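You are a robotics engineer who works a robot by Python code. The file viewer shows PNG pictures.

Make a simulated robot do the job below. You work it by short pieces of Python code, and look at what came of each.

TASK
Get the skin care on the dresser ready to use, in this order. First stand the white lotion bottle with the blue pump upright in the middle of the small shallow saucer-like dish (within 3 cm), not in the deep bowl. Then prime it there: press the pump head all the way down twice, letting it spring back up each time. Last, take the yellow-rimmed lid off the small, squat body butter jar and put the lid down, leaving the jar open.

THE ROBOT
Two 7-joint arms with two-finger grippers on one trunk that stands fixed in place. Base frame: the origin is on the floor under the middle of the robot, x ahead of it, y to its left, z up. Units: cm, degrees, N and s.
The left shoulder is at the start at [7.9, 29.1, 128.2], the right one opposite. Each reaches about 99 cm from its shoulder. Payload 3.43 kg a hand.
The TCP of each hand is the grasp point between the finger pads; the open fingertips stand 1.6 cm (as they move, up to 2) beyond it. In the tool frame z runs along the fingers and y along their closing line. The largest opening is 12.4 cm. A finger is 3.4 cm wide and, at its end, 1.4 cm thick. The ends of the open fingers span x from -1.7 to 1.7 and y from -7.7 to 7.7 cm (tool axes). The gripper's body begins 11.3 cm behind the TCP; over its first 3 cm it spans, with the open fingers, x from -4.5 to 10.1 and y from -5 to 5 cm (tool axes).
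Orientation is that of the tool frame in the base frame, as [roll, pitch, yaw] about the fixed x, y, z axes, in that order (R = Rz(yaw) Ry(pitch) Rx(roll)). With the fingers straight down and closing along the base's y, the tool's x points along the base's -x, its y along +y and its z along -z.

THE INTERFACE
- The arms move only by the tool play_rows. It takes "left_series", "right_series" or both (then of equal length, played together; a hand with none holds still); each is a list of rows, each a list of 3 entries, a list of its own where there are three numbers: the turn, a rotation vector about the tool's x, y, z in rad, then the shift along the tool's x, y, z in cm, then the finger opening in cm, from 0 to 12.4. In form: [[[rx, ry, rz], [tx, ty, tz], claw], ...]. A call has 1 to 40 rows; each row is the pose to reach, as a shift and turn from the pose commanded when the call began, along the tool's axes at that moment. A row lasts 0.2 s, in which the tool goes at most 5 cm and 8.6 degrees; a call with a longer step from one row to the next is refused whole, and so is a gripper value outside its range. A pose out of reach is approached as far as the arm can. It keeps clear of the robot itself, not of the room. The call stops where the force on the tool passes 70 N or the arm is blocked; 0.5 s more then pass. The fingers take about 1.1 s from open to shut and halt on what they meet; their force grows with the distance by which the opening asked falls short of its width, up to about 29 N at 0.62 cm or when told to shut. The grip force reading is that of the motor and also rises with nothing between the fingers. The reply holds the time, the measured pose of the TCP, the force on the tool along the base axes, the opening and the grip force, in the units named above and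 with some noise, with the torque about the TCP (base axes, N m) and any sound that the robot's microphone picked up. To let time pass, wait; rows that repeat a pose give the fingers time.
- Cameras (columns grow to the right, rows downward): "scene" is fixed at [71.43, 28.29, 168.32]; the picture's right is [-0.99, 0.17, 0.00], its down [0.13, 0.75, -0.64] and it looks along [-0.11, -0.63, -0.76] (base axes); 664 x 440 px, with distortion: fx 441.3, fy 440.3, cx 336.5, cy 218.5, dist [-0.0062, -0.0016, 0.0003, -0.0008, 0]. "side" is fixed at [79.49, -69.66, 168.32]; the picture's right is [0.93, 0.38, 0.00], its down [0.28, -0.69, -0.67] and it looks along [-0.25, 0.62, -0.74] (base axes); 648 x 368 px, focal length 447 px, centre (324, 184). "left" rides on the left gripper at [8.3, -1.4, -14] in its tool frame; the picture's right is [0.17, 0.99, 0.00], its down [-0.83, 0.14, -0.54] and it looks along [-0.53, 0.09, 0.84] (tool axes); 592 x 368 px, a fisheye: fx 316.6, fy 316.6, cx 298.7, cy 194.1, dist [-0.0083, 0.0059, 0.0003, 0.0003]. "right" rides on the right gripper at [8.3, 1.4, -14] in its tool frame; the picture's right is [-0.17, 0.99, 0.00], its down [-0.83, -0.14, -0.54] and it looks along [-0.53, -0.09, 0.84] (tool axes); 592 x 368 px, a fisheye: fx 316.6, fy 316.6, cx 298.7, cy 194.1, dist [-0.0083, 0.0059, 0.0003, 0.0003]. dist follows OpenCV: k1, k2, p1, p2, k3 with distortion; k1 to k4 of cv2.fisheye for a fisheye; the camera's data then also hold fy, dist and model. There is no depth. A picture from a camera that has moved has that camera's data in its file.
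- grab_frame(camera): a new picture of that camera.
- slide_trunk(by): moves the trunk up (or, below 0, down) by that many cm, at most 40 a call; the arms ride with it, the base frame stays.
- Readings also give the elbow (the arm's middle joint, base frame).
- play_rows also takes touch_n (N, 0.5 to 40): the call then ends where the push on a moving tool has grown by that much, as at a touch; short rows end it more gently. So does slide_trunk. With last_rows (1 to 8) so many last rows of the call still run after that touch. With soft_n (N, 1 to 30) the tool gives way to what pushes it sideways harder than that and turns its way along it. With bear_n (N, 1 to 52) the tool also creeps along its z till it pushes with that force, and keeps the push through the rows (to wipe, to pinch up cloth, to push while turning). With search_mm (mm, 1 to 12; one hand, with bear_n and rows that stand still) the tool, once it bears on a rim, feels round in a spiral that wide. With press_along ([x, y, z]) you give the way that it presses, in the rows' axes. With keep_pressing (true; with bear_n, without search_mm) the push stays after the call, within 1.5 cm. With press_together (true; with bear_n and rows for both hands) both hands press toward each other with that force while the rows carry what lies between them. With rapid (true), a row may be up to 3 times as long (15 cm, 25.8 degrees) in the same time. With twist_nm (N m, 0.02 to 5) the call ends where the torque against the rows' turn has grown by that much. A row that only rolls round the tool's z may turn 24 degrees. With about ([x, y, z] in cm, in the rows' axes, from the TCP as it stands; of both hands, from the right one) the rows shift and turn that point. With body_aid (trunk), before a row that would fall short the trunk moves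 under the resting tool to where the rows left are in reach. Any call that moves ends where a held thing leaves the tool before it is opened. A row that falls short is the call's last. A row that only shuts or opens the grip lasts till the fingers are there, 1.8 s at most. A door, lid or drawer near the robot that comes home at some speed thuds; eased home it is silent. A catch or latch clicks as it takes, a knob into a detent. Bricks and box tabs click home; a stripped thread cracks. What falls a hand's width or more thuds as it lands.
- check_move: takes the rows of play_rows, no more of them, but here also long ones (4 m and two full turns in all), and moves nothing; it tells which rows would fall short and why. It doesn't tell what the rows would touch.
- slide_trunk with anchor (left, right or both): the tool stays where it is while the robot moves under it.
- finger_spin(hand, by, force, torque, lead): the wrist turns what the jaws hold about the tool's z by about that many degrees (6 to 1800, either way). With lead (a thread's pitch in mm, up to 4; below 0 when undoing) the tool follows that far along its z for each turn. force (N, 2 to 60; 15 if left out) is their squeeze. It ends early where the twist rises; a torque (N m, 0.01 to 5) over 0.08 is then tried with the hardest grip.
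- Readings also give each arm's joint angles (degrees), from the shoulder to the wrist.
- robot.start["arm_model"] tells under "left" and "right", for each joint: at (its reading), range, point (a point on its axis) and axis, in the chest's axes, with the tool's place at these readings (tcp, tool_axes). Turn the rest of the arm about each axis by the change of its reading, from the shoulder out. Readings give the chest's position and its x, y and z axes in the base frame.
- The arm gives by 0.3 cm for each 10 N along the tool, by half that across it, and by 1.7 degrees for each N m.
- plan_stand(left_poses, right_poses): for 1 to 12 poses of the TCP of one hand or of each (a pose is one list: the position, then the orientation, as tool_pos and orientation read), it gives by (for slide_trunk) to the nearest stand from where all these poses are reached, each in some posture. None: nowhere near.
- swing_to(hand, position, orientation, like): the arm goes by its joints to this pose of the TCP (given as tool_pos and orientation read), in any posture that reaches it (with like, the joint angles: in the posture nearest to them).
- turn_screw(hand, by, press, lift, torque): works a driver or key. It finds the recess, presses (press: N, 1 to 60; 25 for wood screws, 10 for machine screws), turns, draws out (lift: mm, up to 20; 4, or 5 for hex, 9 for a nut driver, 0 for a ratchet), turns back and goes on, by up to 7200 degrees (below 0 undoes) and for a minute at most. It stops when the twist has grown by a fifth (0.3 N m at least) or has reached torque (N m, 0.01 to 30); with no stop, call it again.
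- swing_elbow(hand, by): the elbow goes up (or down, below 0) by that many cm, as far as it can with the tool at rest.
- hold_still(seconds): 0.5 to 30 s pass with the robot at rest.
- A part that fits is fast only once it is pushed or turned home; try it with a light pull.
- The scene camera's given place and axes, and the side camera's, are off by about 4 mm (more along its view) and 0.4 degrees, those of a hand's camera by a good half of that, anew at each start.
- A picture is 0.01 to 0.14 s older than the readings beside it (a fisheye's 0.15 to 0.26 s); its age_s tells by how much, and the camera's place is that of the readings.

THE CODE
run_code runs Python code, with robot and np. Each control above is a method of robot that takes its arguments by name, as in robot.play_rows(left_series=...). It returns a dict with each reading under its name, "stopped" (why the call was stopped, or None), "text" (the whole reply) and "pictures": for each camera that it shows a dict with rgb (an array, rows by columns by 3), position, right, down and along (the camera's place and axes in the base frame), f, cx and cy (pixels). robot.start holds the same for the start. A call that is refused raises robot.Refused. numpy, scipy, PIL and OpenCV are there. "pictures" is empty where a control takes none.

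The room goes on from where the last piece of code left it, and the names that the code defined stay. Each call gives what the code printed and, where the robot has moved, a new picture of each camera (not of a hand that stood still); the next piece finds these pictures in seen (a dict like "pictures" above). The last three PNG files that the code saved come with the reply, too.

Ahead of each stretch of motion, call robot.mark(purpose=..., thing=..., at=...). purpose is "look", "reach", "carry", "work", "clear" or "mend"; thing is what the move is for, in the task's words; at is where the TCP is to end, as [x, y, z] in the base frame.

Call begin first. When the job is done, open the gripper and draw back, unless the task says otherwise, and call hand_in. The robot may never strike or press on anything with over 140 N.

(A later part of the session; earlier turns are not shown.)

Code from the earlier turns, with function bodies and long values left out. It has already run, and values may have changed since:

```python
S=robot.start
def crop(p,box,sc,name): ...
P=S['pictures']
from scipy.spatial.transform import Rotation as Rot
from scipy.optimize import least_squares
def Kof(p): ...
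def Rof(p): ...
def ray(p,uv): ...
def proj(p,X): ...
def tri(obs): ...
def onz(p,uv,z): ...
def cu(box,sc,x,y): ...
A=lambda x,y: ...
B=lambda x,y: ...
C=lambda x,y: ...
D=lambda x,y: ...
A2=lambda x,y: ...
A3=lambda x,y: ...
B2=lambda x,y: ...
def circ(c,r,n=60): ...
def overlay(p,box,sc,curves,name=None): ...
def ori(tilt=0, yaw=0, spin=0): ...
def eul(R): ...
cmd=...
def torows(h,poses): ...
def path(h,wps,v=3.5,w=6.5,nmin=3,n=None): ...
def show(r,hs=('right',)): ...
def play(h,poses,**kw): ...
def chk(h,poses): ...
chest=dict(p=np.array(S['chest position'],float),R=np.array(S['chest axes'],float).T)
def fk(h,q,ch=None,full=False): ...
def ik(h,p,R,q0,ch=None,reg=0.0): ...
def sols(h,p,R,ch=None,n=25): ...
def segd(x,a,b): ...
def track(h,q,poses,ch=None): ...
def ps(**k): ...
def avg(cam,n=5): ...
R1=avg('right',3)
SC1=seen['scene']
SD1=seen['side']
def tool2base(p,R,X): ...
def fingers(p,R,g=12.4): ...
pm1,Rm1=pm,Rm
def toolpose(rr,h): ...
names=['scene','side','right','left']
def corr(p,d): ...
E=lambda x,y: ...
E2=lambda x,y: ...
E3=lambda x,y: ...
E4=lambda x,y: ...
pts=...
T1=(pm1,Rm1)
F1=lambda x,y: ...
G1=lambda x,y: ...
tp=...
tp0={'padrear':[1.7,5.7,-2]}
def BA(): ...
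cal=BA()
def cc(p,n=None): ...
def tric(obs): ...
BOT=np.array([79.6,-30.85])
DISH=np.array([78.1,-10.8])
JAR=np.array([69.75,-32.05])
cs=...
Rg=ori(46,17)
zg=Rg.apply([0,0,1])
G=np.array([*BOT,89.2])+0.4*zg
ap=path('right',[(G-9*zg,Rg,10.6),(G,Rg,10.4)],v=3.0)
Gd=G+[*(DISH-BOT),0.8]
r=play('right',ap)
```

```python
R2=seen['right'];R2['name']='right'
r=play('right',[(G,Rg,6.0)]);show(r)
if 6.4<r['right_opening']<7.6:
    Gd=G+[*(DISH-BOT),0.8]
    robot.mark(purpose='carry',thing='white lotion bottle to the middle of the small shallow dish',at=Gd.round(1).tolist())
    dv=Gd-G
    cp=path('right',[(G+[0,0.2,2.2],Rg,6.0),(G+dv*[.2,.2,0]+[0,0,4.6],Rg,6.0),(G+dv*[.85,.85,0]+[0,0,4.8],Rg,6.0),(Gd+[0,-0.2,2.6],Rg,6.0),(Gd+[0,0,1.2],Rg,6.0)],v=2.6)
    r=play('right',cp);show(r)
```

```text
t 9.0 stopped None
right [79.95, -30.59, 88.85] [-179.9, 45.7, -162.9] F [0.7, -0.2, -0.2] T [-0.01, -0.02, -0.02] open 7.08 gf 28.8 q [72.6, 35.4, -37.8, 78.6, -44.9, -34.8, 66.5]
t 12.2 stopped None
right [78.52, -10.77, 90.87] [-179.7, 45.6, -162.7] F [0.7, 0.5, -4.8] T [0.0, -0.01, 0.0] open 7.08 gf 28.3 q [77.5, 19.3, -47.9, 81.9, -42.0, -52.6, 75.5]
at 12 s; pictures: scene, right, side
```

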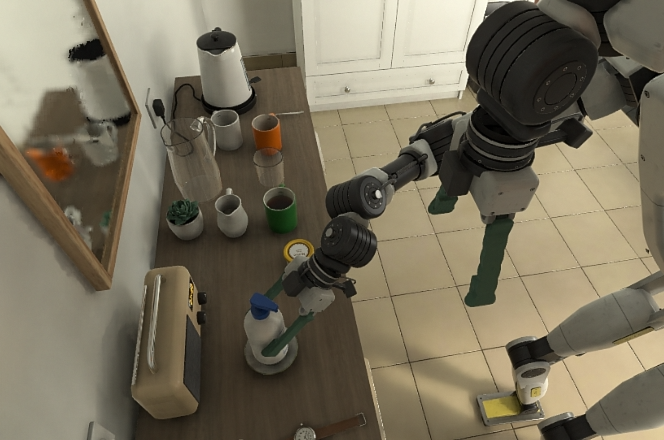

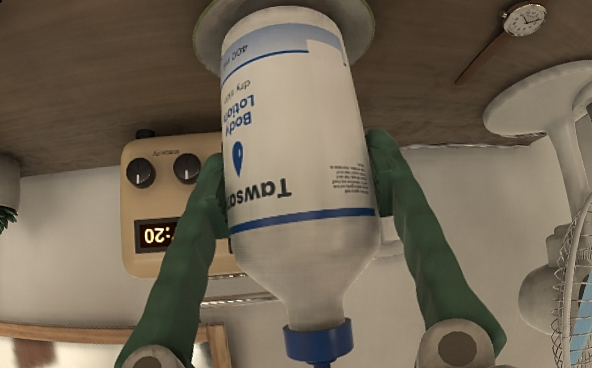

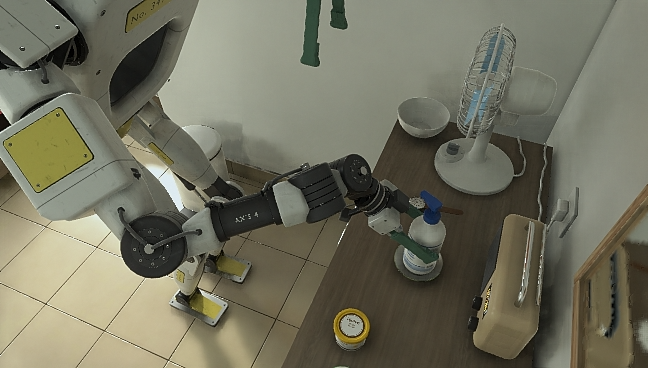

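```python
def nm(s):
    for k in s: s[k]['name']=k
    return s
s=nm(seen);R3=s['right']
cs=[circ((*DISH,82.3),5.35),circ((*DISH,82.6),3.55),circ((*DISH,94),3.55),circ((*DISH,99.1),1.6)]
overlay(cc(s['right']),(170,0,400,120),4,cs,'a.png');overlay(cc(s['scene']),(230,280,320,385),8,cs,'b.png');overlay(cc(s['side']),(380,180,470,290),8,cs,'c.png')
```

```text
at 12 s; pictures: a.png, b.png, c.png
```

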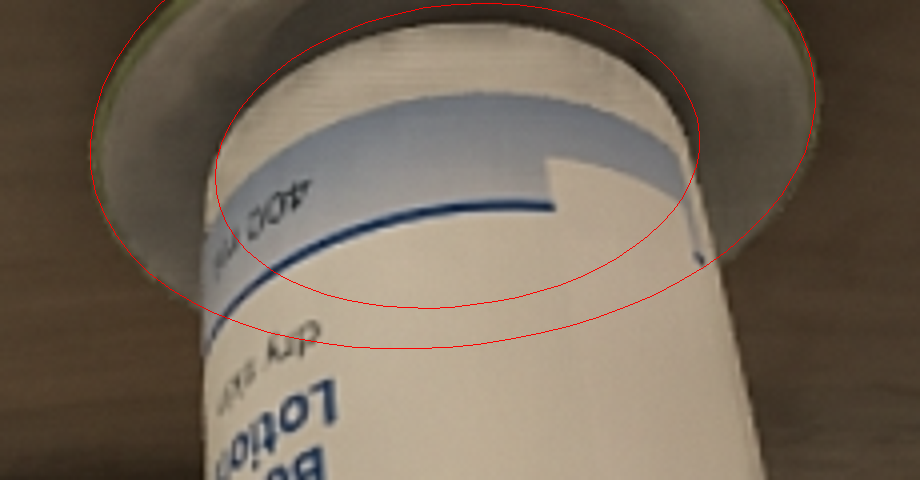

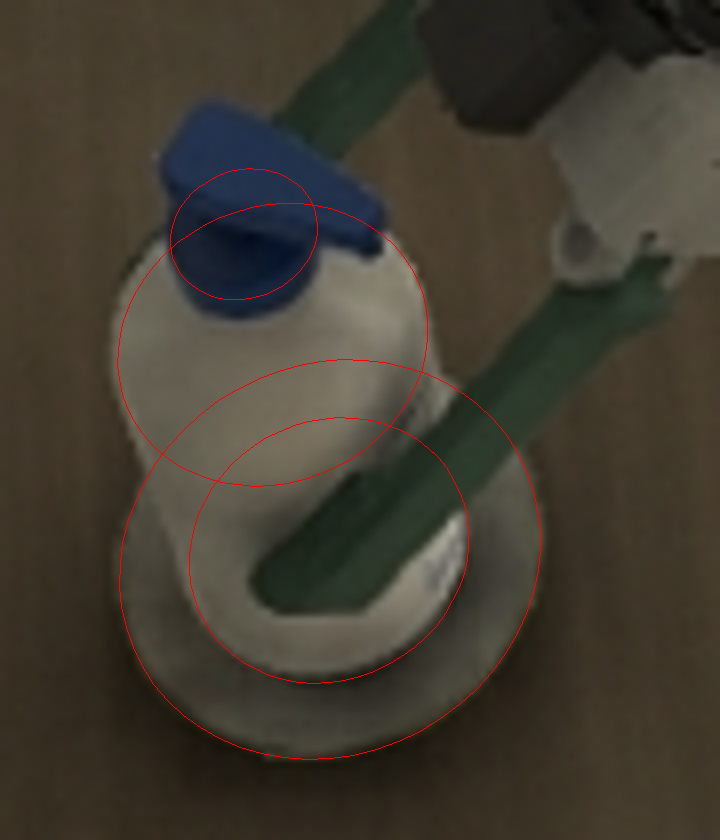

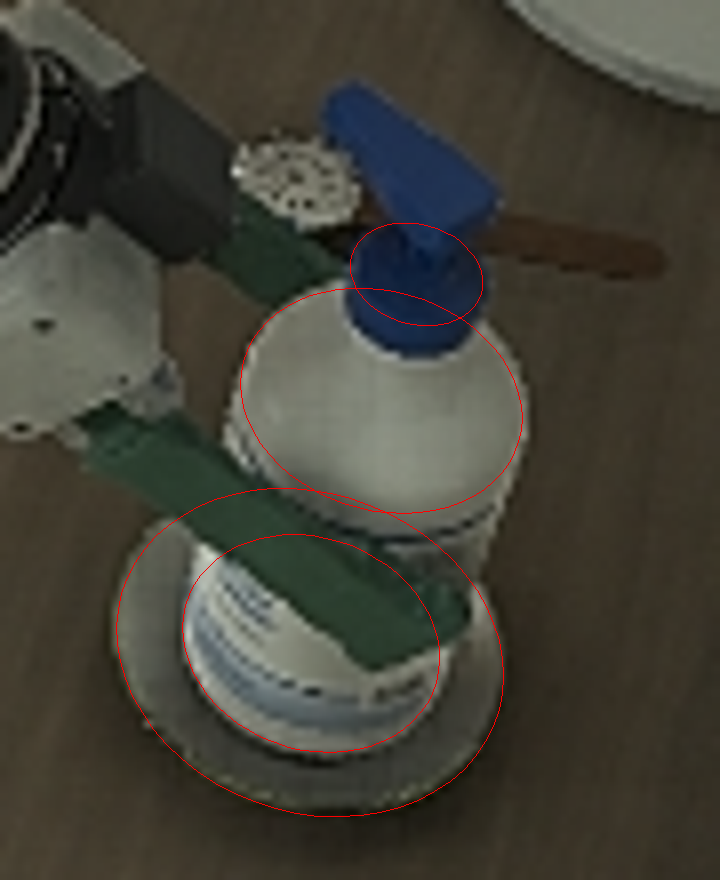

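```python
p0=cmd['right']['p'].copy()
dz=[.35,.65,.85,1.0,1.15,1.3,1.45,1.6,1.75,1.9,2.05]
r=play('right',[(p0+[-0.15*min(1,d/.65),0.05*min(1,d/.65),-d],Rg,6.0) for d in dz],touch_n=4);show(r)
```

```text
t 14.4 stopped stopped in row 8 (right hand): the force on the tool changed by as much as was asked; the commanded pose now lies on the row's line, as far along as the tool got
right [78.31, -10.66, 89.59] [-179.9, 45.8, -162.9] F [1.1, 1.1, -1.9] T [0.04, -0.03, 0.0] open 7.08 gf 29.5 q [76.6, 19.5, -49.1, 81.4, -39.4, -51.8, 74.1]
at 14 s; pictures: scene, right, side
```

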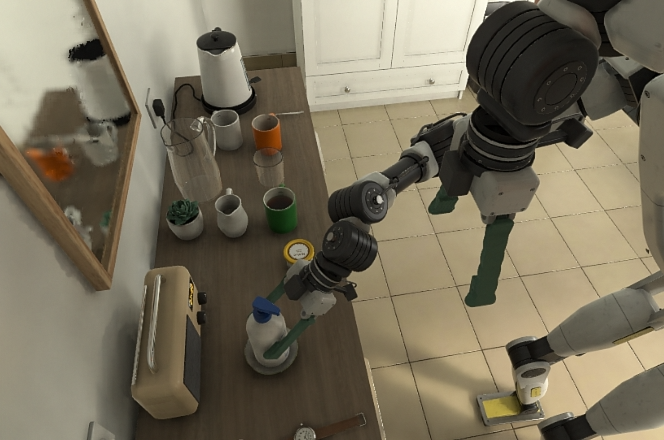

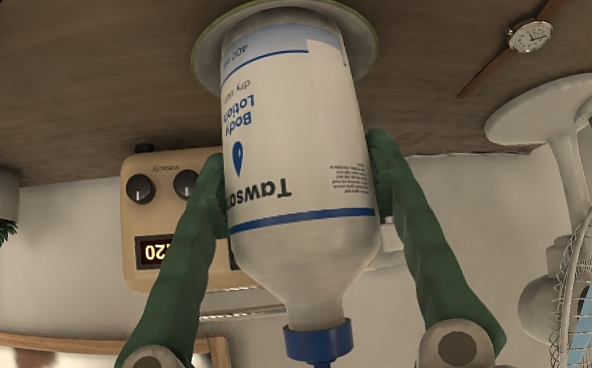

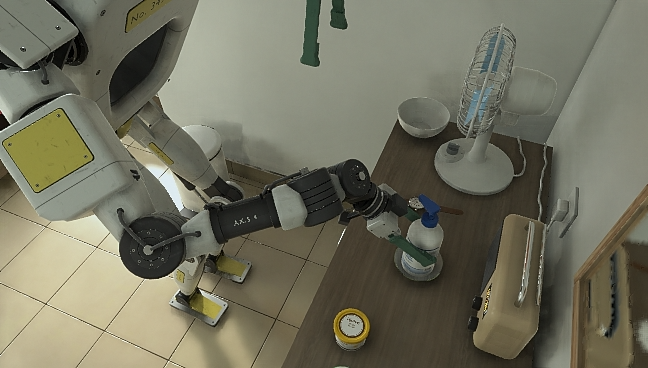

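```python
cmd['right']['R']=Rg
p0=cmd['right']['p'].copy();hd=np.array([np.cos(np.radians(17)),np.sin(np.radians(17)),0])
Rp=ori(30,24);hp=np.array([np.cos(np.radians(24)),np.sin(np.radians(24)),0])
PP=np.array([*DISH,105.3])+0.2*hp
cmd['right']['g']=9.6
up=path('right',[(p0-5*hd+[0,0,5.5],ori(45,17),10.2),(p0-7.5*hd+[0,0,12],ori(40,21),8.5),(PP-4*hd+[0,0,0.3],ori(33,24),2.0),(PP,Rp,0)],v=3.0)
up=[(p0,Rg,9.6)]+up
for p in up: print(p[0].round(1),round(p[2],1))
chk('right',up+[(PP-[0,0,4.5],Rp,0)])
```

```text
[ 78.3 -10.7  89.6] 9.6
[ 77.8 -10.8  90. ] 9.7
[ 76.6 -11.2  91.2] 10.0
[ 75.  -11.7  92.9] 10.2
[ 73.7 -12.1  94.8] 10.2
[ 72.6 -12.4  96.9] 10.0
[ 71.6 -12.7  99.3] 9.4
[ 71.1 -12.9 101.5] 8.5
[ 72.  -12.6 103.8] 6.0
[ 74.  -12.  105.5] 2.5
[ 75.9 -11.4 105.6] 0.9
[ 77.6 -10.9 105.4] 0.2
[ 78.3 -10.7 105.3] -0.0
every row is in reach
at 14 s; pictures: scene, side
```

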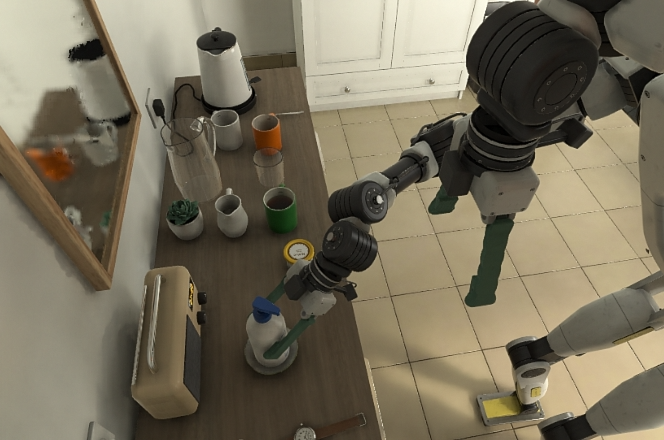

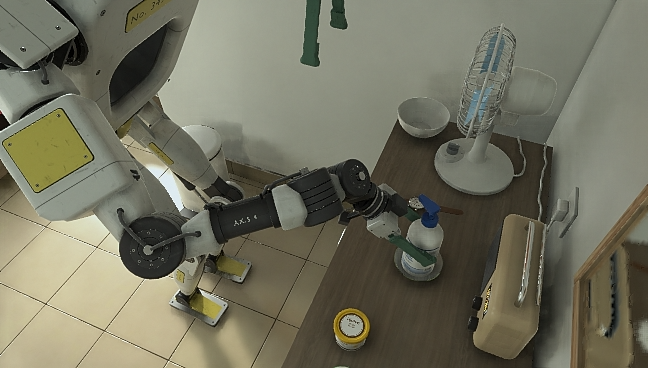

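```python
robot.mark(purpose='clear',thing='white lotion bottle',at=p0.round(1).tolist())
r=play('right',up[:1]);show(r)
robot.mark(purpose='reach',thing='blue pump head',at=PP.round(1).tolist())
r=play('right',up[1:]);show(r);rP=r
```

```text
t 15.1 stopped None
right [78.27, -10.67, 89.78] [-180.0, 45.8, -162.9] F [-0.3, -0.1, 0.1] T [0.0, 0.01, 0.0] open 9.54 gf 0.1 q [76.6, 19.5, -49.0, 81.6, -39.5, -52.0, 74.2]
t 18.0 stopped None
right [78.1, -10.67, 105.39] [-179.9, 29.7, -155.9] F [0.6, 0.7, 0.0] T [0.0, 0.0, -0.01] open 0.0 gf 27.5 q [116.6, 17.4, -74.6, 68.3, -75.4, -19.6, 110.8]
at 18 s; pictures: scene, right, side
```

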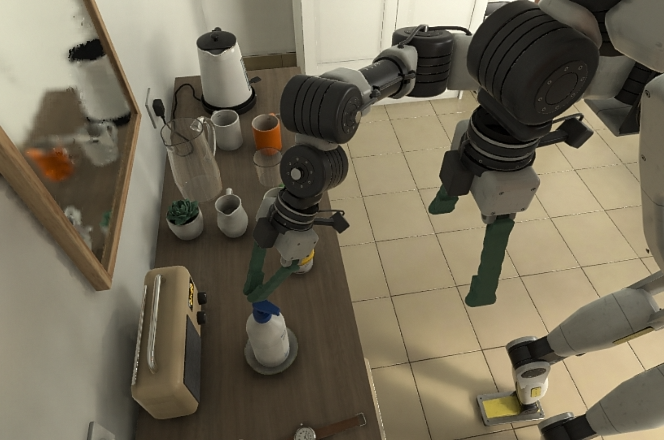

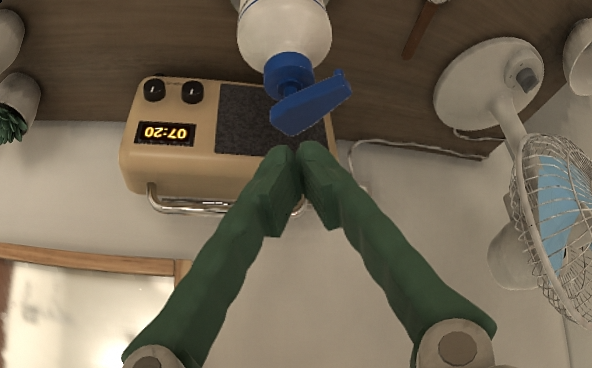

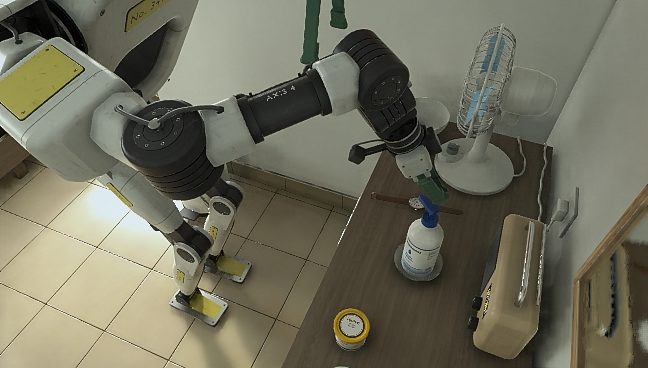

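```python
s=nm(seen);s4=s;T=toolpose(r,'right')
cs=[circ((*DISH,82.3),5.35),circ((*DISH,92.7),3.55),circ((*DISH,97.8),1.6),circ((*DISH,101.25),1.0),np.array([[*DISH,97.8],[*DISH,103.0]])]+fingers(*T,g=0)[:-1]
overlay(cc(s['right']),(200,20,400,240),4,cs,'a.png');overlay(cc(s['scene']),(220,250,320,385),7,cs,'b.png');overlay(cc(s['side']),(380,150,470,290),7,cs,'c.png')
```

```text
at 18 s; pictures: a.png, b.png, c.png
```

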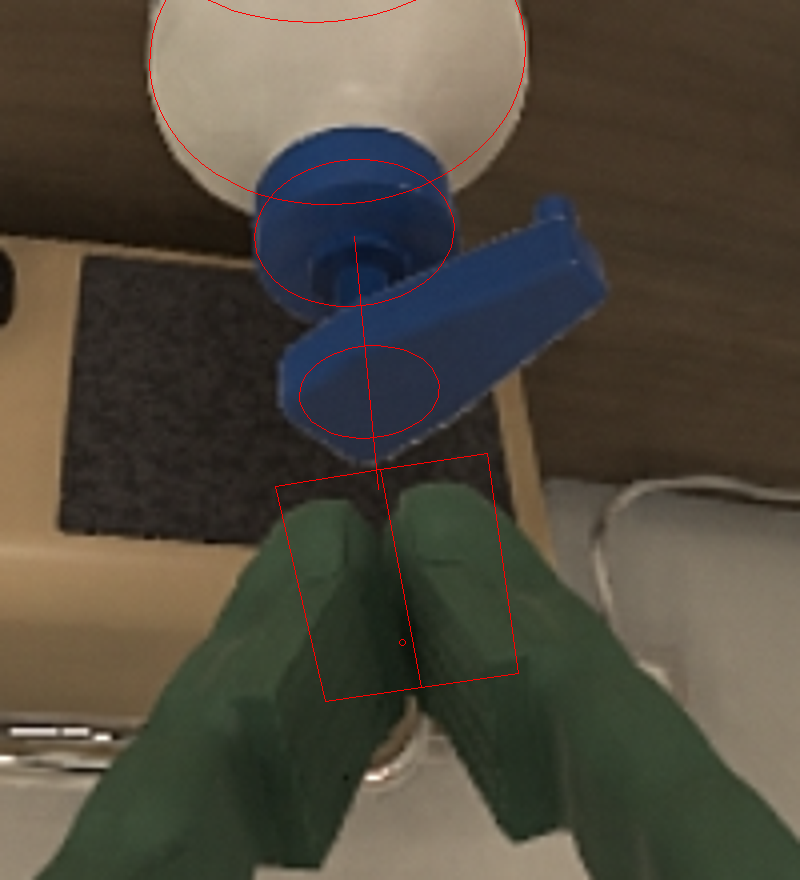

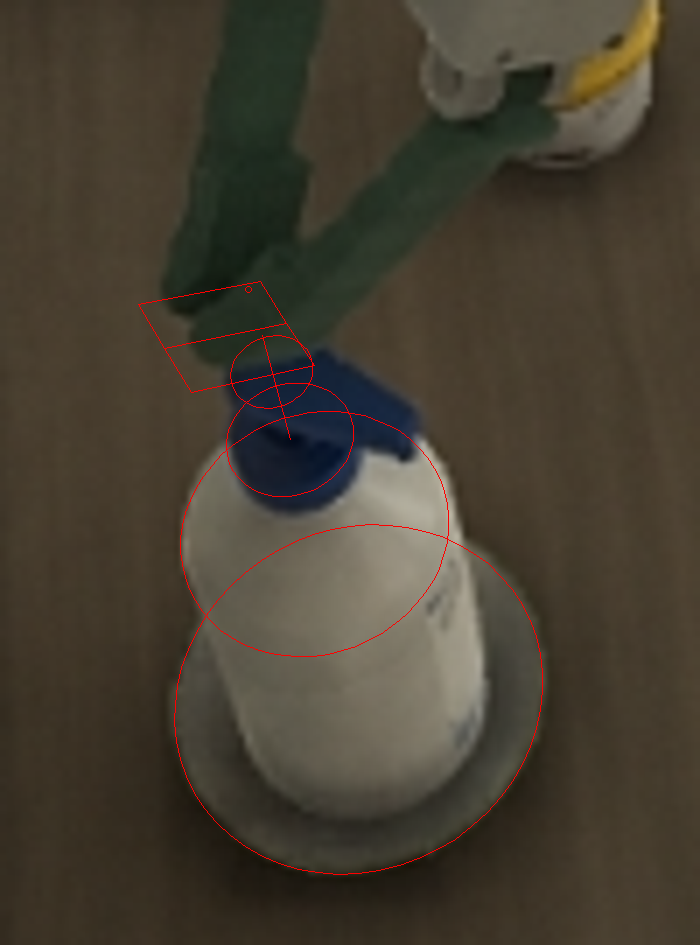

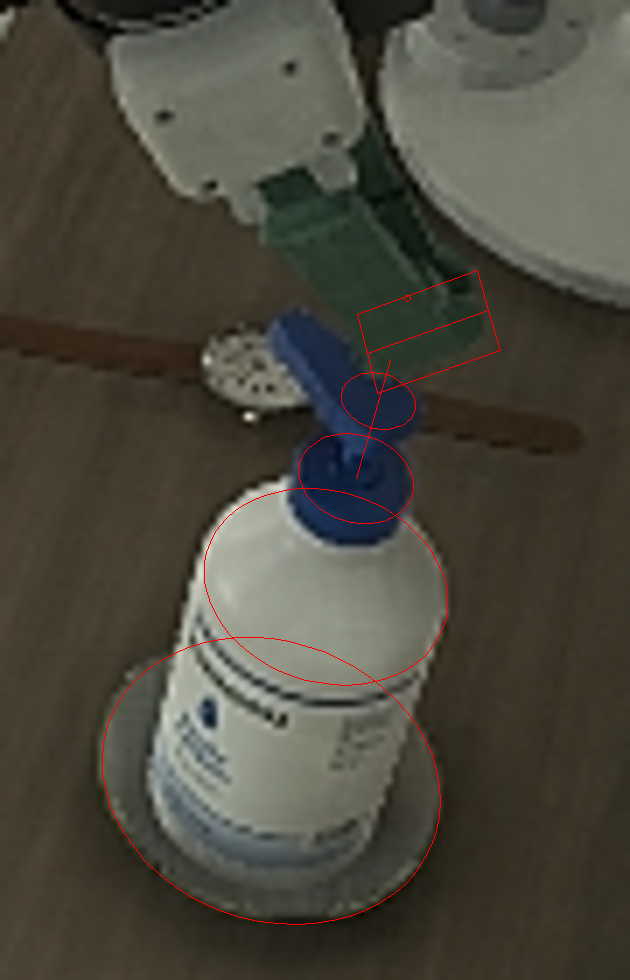

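```python
PX=PP+[-0.25,0.12,0]
def at(z): return np.array([PX[0],PX[1],z])
robot.mark(purpose='work',thing='pump head: first press all the way down',at=at(101.6).round(1).tolist())
zs=[104.8,104.3,103.8,103.4,103.0,102.6,102.25,101.9,101.6,101.35,101.1,100.9,100.7,100.5]
r=play('right',[(at(z),Rp,0) for z in zs],touch_n=30);show(r);print(r['text'])
p=robot.grab_frame(camera='right')['pictures']['right'];p['name']='right';Rdown=p
crop(p,(200,40,400,240),4,'a.png')
```

```text
t 21.1 stopped None
right [77.84, -10.54, 101.82] [-179.9, 30.5, -156.0] F [-1.3, -1.9, 22.9] T [-0.15, 0.1, 0.05] open 0.0 gf 23.7 q [115.0, 18.4, -79.3, 70.4, -69.8, -19.4, 111.7]
time: 21.1
left_tool_pos: [51.02, -0.32, 125.72]
left_orientation: [180.0, 0.1, 180.0]
left_contact_force: [0.9, -0.4, 0.6]
left_torque: [0.03, -0.03, -0.04]
left_opening: 12.39
left_gripper_force: 0.1
left_joint angles: [164.3, -2.7, -105.5, 78.5, -83.8, 48.2, 167.5]
left_elbow: [35.28, 24.22, 154.98]
right_tool_pos: [77.84, -10.54, 101.82]
right_orientation: [-179.9, 30.5, -156.0]
right_contact_force: [-1.3, -1.9, 22.9]
right_torque: [-0.15, 0.1, 0.05]
right_opening: 0.0
right_gripper_force: 23.7
right_joint angles: [115.0, 18.4, -79.3, 70.4, -69.8, -19.4, 111.7]
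right_elbow: [45.24, -38.25, 126.59]
right joints allow a turn about the tool's z of: [70.0, -320.0]
trunk travel left (down, up): [-43.8, 15.3]
chest position: [5.94, -0.04, 129.09]
chest axes: [[0.8801, -0.0001, -0.4747], [0.0, 1.0, -0.0001], [0.4747, 0.0, 0.8801]]
at 21 s; pictures: scene, right, side, a.png
```

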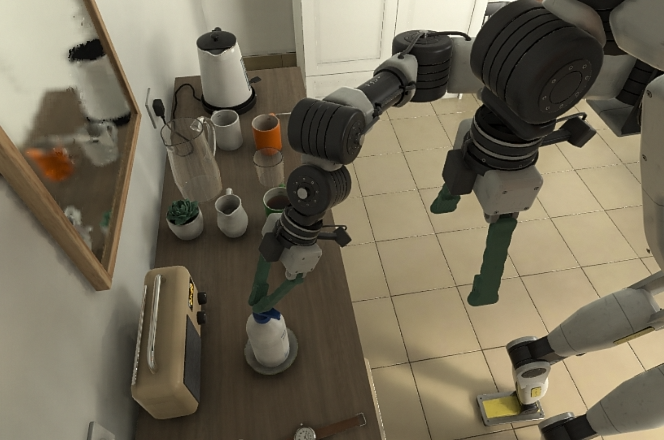

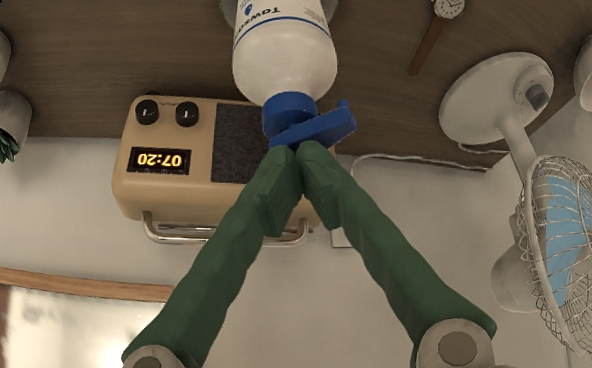

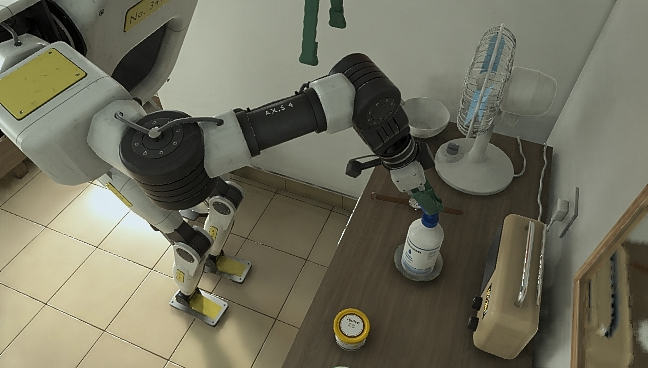

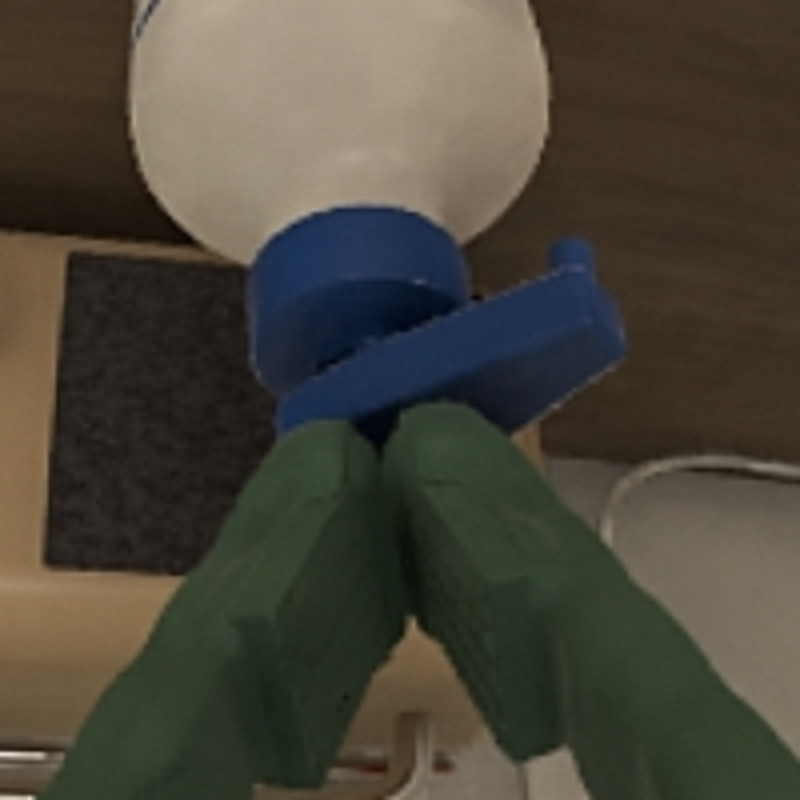

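```python
def travel(p,uv):
    o,d=ray(cc(s4['right']),cu((200,20),4,552,198))
    ts=np.linspace(5,25,2000);X=o+ts[:,None]*d;k=np.argmin(np.abs(X[:,2]-99.4));X=X[k]
    zs=np.linspace(-.5,2.5,301);e=np.linalg.norm(proj(cc(p),X-np.c_[0*zs,0*zs,zs])-uv,axis=1);return X.round(1),zs[e.argmin()].round(2),e.min().round(1)
print(travel(Rdown,cu((200,40),4,572,240)))
r=play('right',[(at(z),Rp,0) for z in (100.3,100.1,99.9,99.7,99.5,99.35,99.2)],touch_n=15);show(r)
p=robot.grab_frame(camera='right')['pictures']['right'];p['name']='right';Rdown2=p
crop(p,(200,40,400,240),4,'a.png')
```

```text
(array([75.4, -8.7, 99.4]), np.float64(1.14), np.float64(1.8))
t 23.0 stopped stopped in row 7 (right hand): the force on the tool changed by as much as was asked; the commanded pose now lies on the row's line, as far along as the tool got
right [78.12, -10.51, 102.35] [-179.9, 31.1, -156.0] F [-2.4, -2.6, 11.3] T [-0.03, 0.07, 0.02] open 0.0 gf 23.3 q [115.0, 18.7, -78.7, 70.9, -69.8, -20.0, 111.7]
at 23 s; pictures: scene, right, side, a.png
```

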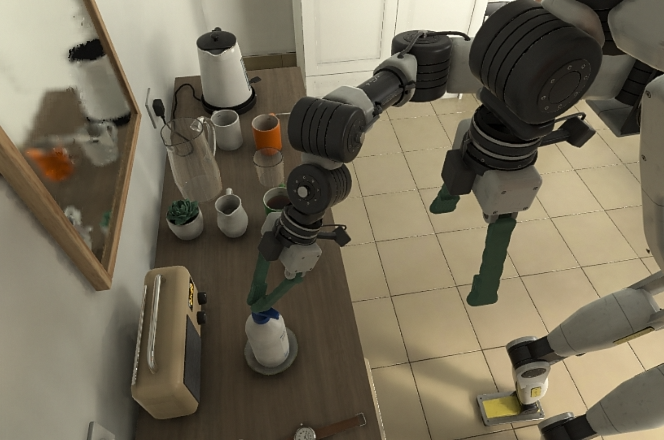

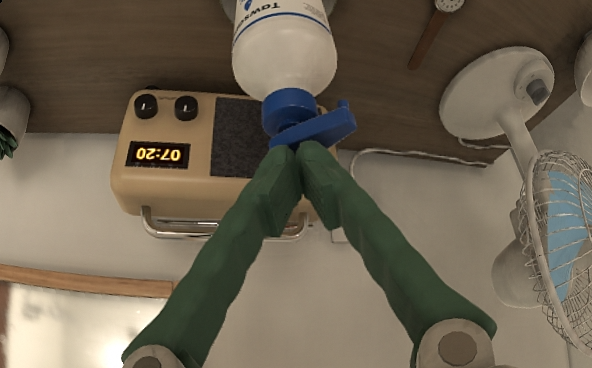

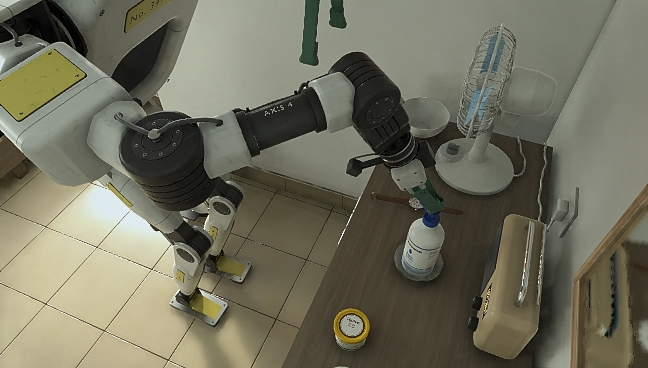

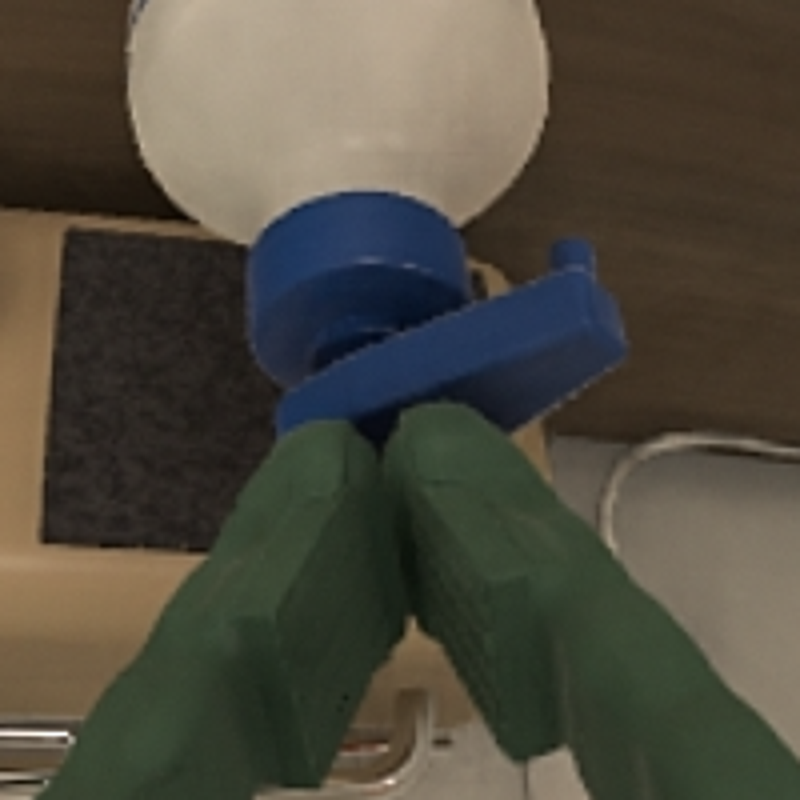

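```python
cmd['right']=dict(p=at(101.7),R=Rp,g=0)
robot.mark(purpose='work',thing='pump head: let it spring back up',at=at(104.3).round(1).tolist())
r=play('right',[(at(z),Rp,0) for z in (102.2,103.0,103.8,104.3)]);show(r)
p=robot.grab_frame(camera='right')['pictures']['right'];p['name']='right';Rup1=p
X0=travel(Rdown,cu((200,40),4,572,240))[0]
overlay(cc(p),(200,20,400,220),4,[np.array([X0]),circ((*DISH,97.8),1.6)],'a.png')
```

```text
t 24.4 stopped None
right [78.27, -10.54, 104.25] [-179.8, 30.9, -155.9] F [0.2, -0.1, -0.5] T [0.01, 0.02, 0.0] open 0.0 gf 27.7 q [116.6, 18.3, -77.6, 70.3, -72.1, -19.2, 112.1]
at 24 s; pictures: scene, right, side, a.png
```

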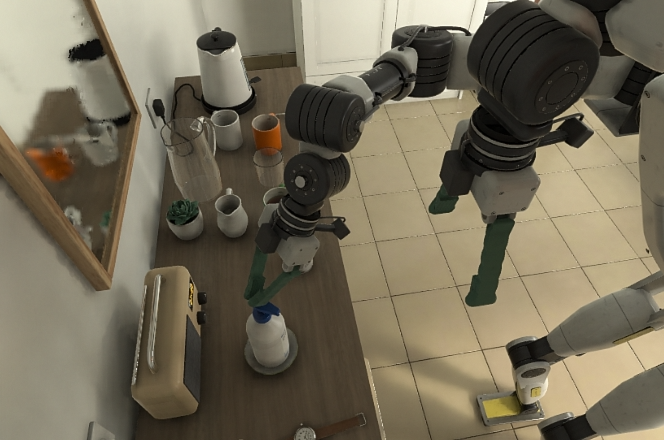

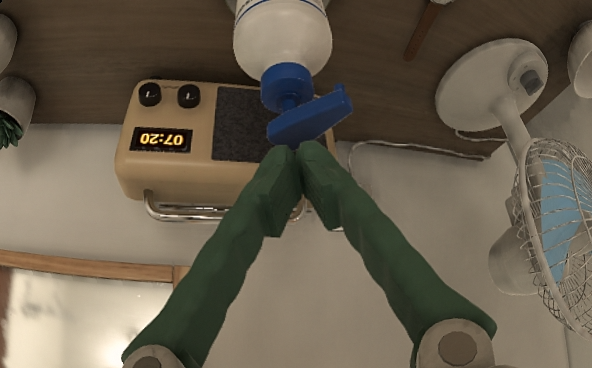

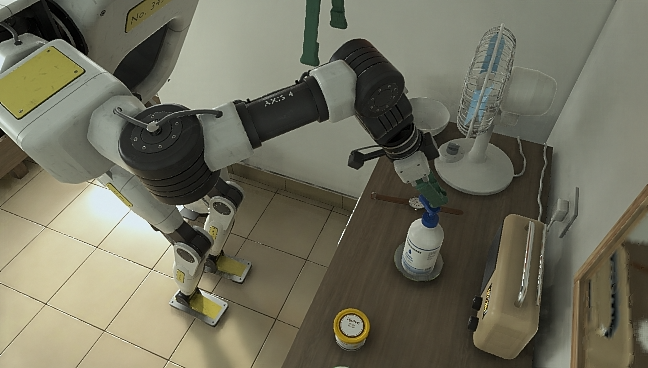

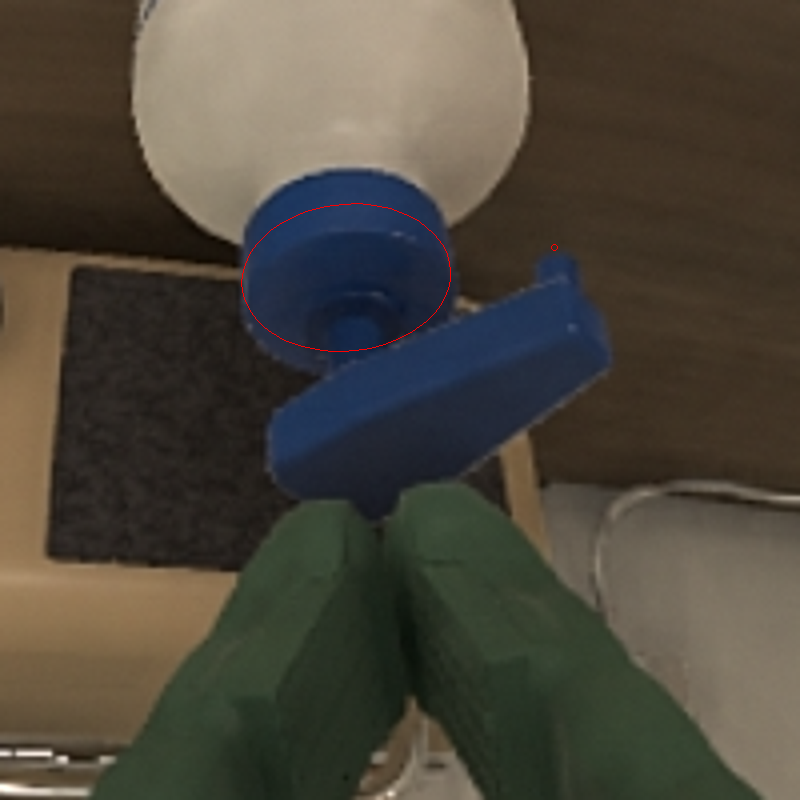

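```python
cmd['right']=dict(p=np.array(r['right_tool_pos'])+[0.05,0,0],R=toolpose(r,'right')[1],g=0)
robot.mark(purpose='work',thing='pump head: second press all the way down',at=at(101.6).round(1).tolist())
zs=[103.8,103.2,102.5,101.8,101.1,100.5,100.0,99.7,99.5]
r=play('right',[(at(z),Rp,0) for z in zs]);show(r)
p=robot.grab_frame(camera='right');show(p) if 'right_tool_pos' in p else None
p=p['pictures']['right'];p['name']='right';Rdown3=p
crop(p,(200,40,400,240),4,'a.png')
```

```text
t 26.3 stopped None
right [77.78, -10.39, 101.8] [-179.9, 30.7, -156.2] F [-0.3, -2.6, 39.3] T [-0.16, 0.19, -0.01] open 0.0 gf 23.4 q [114.1, 18.3, -77.8, 70.1, -70.0, -20.6, 111.0]
at 26 s; pictures: scene, right, left, side, a.png
```

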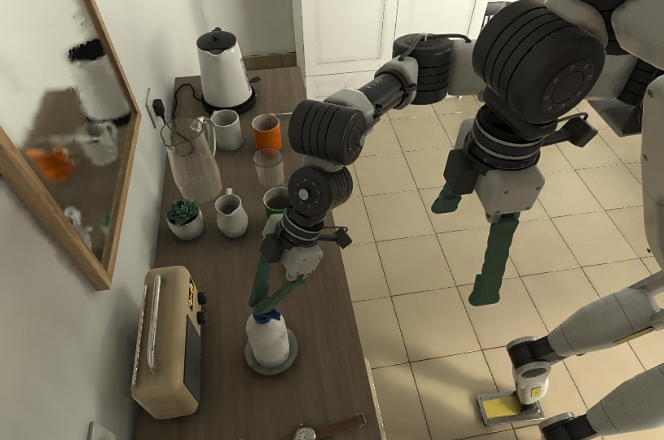

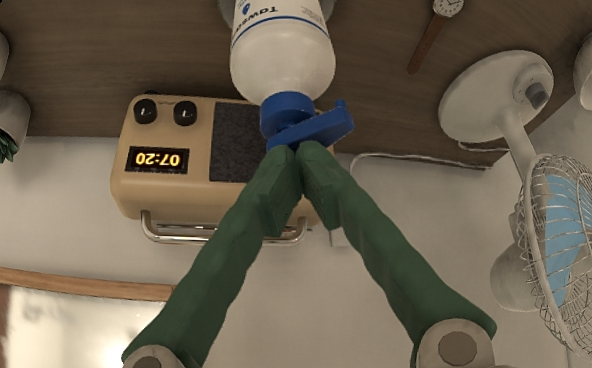

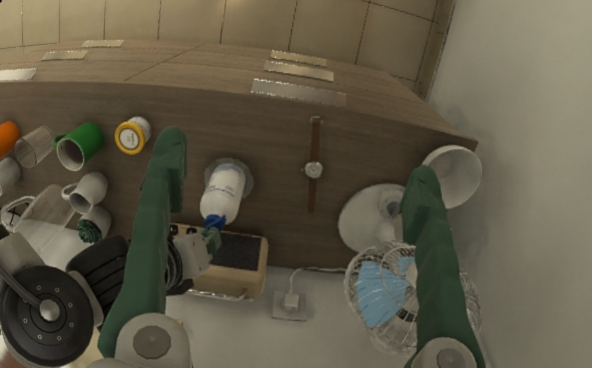

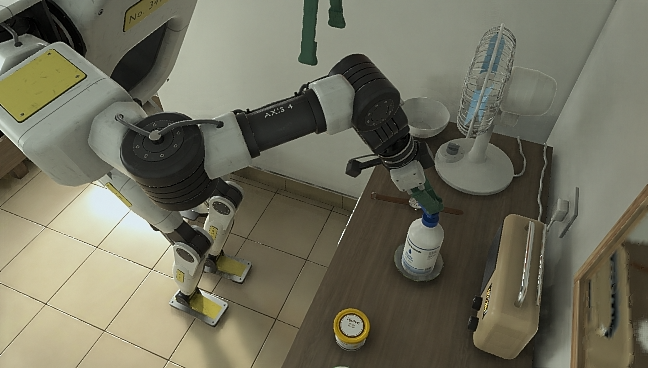

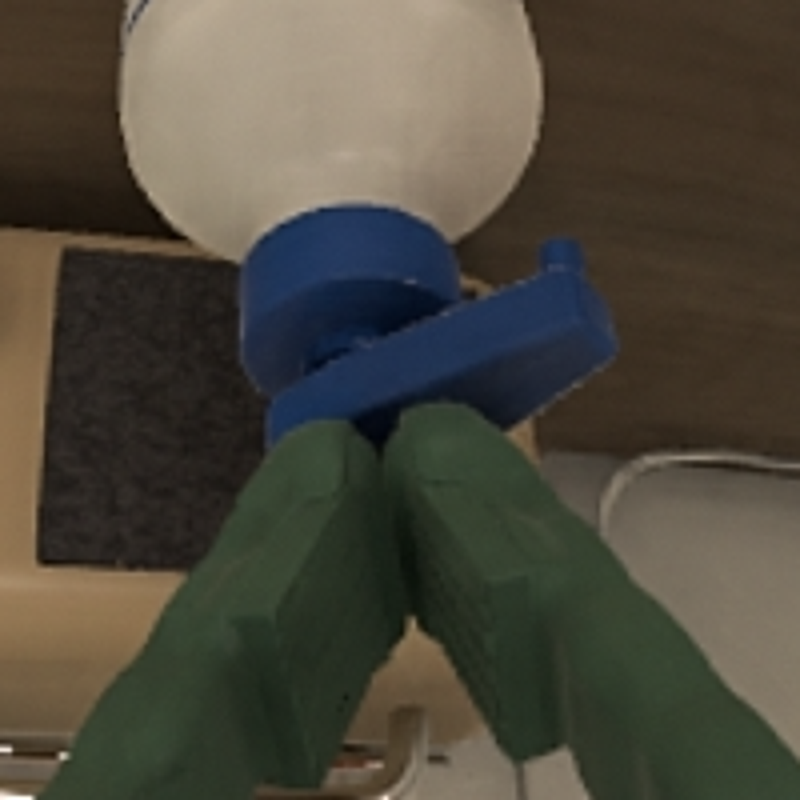

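```python
def hdg(y): return np.array([np.cos(np.radians(y)),np.sin(np.radians(y)),0])
HOV=np.array([*JAR,94.])-3*hdg(15)
Rh=ori(24,15,-20)
print(Rh.apply([0,1,0]).round(2))
mv=path('right',[(at(103.2),Rp,0),(at(105.2)+[-.3,-.8,0],Rp,0),(np.array([74.5,-18.5,104.5]),ori(28,21,-7),4),(np.array([69,-28.5,98.5]),ori(25,16,-17),9),(HOV,Rh,9.4)],v=2.7)
for p in mv: print(p[0].round(1),round(p[2],1))
chk('right',mv)
q=track('right',np.array(r['right_joint angles']),[(HOV,Rh)])
for dz in (-8,-16,-25):
    ch=dict(p=chest['p']+[0,0,dz],R=chest['R']);q=track('right',q,[(HOV,Rh)],ch)
q=track('right',q,[([*JAR,85.9],ori(5,50))],ch)
for yaw in(-35,-45):
  for m,q in sols('left',[*JAR,82.2],ori(74,yaw,180),ch,n=30)[:6]: print(yaw,round(m),q.round(0),fk('left',q,ch,full=True)[2][3].round(0))
```

```text
[-0.55  0.83 -0.14]
[ 78.  -10.6 100. ] 0.0
[ 78.  -10.6 101.2] 0.0
[ 78.  -10.6 103.1] 0.0
[ 77.7 -11.4 105.2] 0.0
[ 77.  -13.1 105.1] 0.7
[ 75.9 -15.5 104.9] 2.1
[ 74.8 -17.9 104.6] 3.7
[ 73.8 -19.9 104.1] 4.8
[ 72.7 -21.9 103.3] 6.0
[ 71.6 -23.8 102.2] 7.1
[ 70.6 -25.6 100.8] 8.0
[ 69.6 -27.3  99.4] 8.7
[ 68.7 -29.   98.1] 9.1
[ 68.  -30.6  96.6] 9.3
[ 67.4 -31.8  95.2] 9.4
[ 67.  -32.6  94.3] 9.4
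[ 66.9 -32.8  94. ] 9.4
every row is in reach
[ 66.85222252 -32.82645714  94.        ] 0.0 [107.  49. -80.  97. -71. -20.  98.] [[35.0, -56.0, 123.0], [57.0, -35.0, 116.0]]
[ 66.85222252 -32.82645714  94.        ] 0.0 [115.  49. -77.  99. -80. -14. 102.] [[36.0, -56.0, 119.0], [57.0, -35.0, 116.0]]
[ 66.85222252 -32.82645714  94.        ] 0.0 [127.  48. -82.  98. -84.  -6. 105.] [[36.0, -56.0, 117.0], [57.0, -35.0, 116.0]]
[ 66.85222252 -32.82645714  94.        ] 0.0 [144.  45. -93.  94. -84.   6. 105.] [[34.0, -54.0, 116.0], [57.0, -35.0, 116.0]]
[np.float64(69.75), np.float64(-32.05), 85.9] 0.01 [ 142.   26. -113.   63.  -84.   26.   75.] [[41.0, -44.0, 117.0], [68.0, -34.0, 110.0]]
-35 8 [ 100.  -15.  -89.   67.   -1.  -48. -101.] [42. 16. 91.]
-35 8 [ 100.  -15.  -90.   67.   -1.  -48. -100.] [42. 16. 92.]
-35 8 [100. -15. -90.  67.  -1. -48. -99.] [42. 16. 92.]
-35 8 [100. -15. -90.  67.  -1. -48. -99.] [42. 16. 92.]
-35 8 [100. -15. -90.  67.  -1. -48. -99.] [43. 16. 92.]
-35 8 [101. -15. -91.  67.  -2. -48. -98.] [43. 16. 92.]
-45 12 [ 101.  -11.  -89.   68.   -5.  -36. -100.] [43. 19. 92.]
-45 12 [101. -11. -90.  68.  -5. -36. -99.] [44. 19. 92.]
-45 12 [ 100.  -11.  -88.   68.   -5.  -36. -102.] [43. 19. 92.]
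-45 12 [ 100.  -11.  -88.   68.   -5.  -36. -102.] [43. 19. 92.]
-45 12 [103. -11. -92.  68.  -5. -36. -97.] [44. 19. 93.]
-45 12 [103. -11. -92.  68.  -5. -35. -96.] [44. 19. 93.]
at 26 s; pictures: scene, side
```

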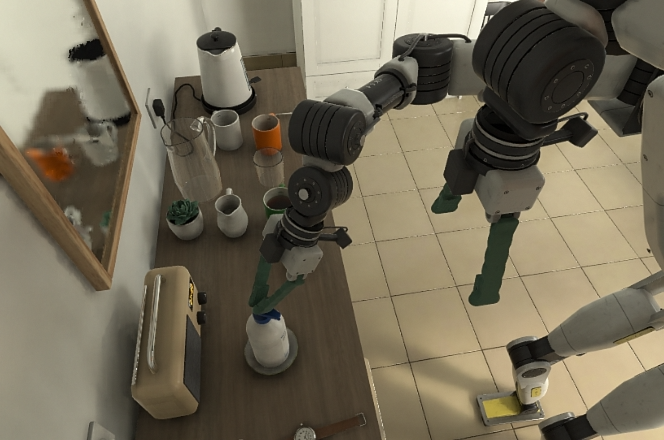

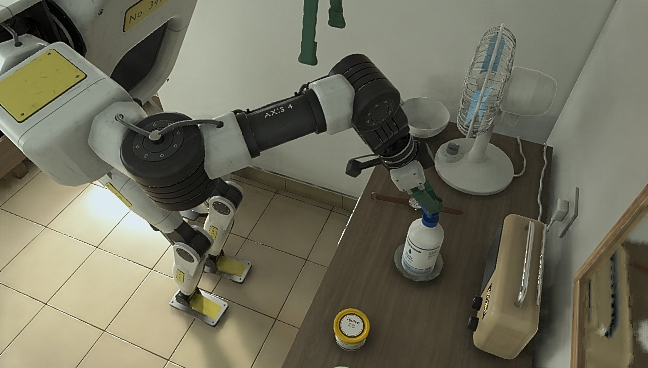

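```python
robot.mark(purpose='reach',thing='yellow-rimmed lid of the body butter jar (the pump head springs back as the hand lifts)',at=HOV.round(1).tolist())
mv2=[(at(z),Rp,0) for z in (100.2,101.5,102.8,104.1)]+mv[3:]
r=play('right',mv2);show(r);print(r['right_elbow'])
```

```text
t 30.4 stopped None
right [66.41, -32.81, 94.13] [-171.4, 22.5, -143.3] F [-0.3, 0.3, -0.2] T [0.01, 0.02, 0.01] open 9.43 gf 0.0 q [113.1, 50.1, -89.7, 99.1, -66.0, -16.8, 100.0]
[34.87, -56.67, 125.76]
at 30 s; pictures: scene, right, left, side
```

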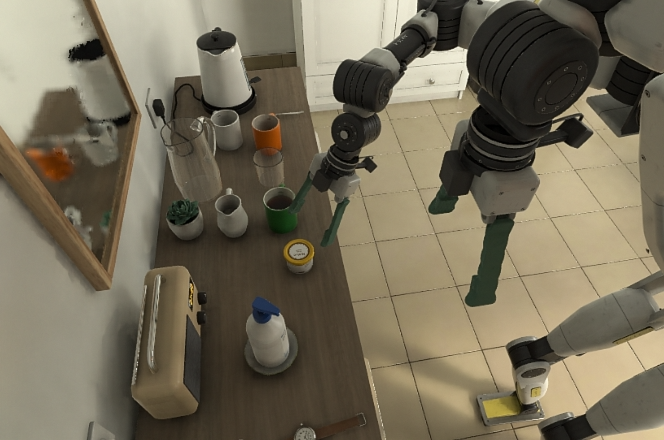

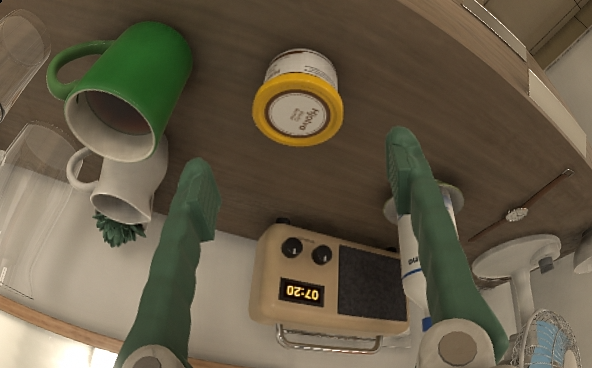

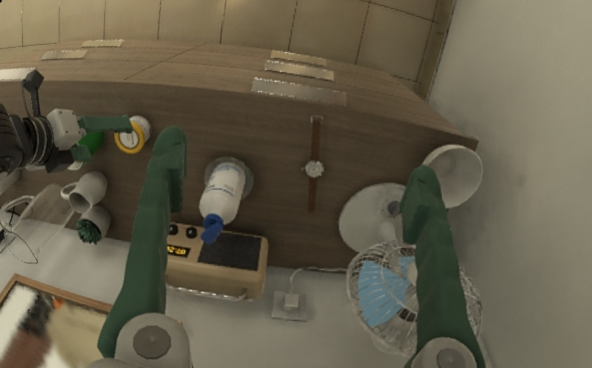

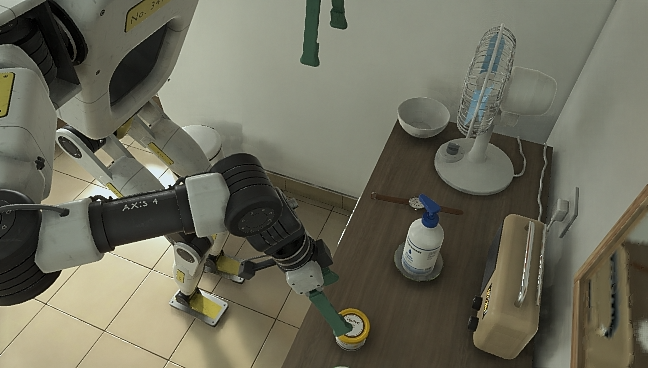

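```python
s5=nm(seen);R5=avg('right',3);R5['name']='right'
crop(R5,(240,35,360,155),8,'a.png')
cs=[circ((*JAR,85.4),3.45),circ((*JAR,84.5),3.45),circ((*JAR,80.2),2.95)]
overlay(cc(R5),(240,35,360,155),8,cs,'b.png')
print(eul(Rh),HOV)
for yaw in (-35,-40,-45,-50):
  for tilt in (75,70):
    L=[*JAR,82.2]+eul(ori(tilt,yaw,180))
    print(yaw,tilt,ps(left_poses=[L]),ps(left_poses=[L],right_poses=[[*JAR,85.9]+eul(ori(5,yaw+90))]))
```

```text
[-171.34, 22.47, -143.28] [ 66.85222252 -32.82645714  94.        ]
-35 75 by: None by: None
-35 70 by: -10.0 by: -10.0
-40 75 by: -10.0 by: -10.0
-40 70 by: -10.0 by: -10.0
-45 75 by: -40.0 by: -20.0
-45 70 by: -20.0 by: -20.0
-50 75 by: -40.0 by: -20.0
-50 70 by: -40.0 by: -20.0
at 30 s; pictures: scene, side, a.png, b.png
```

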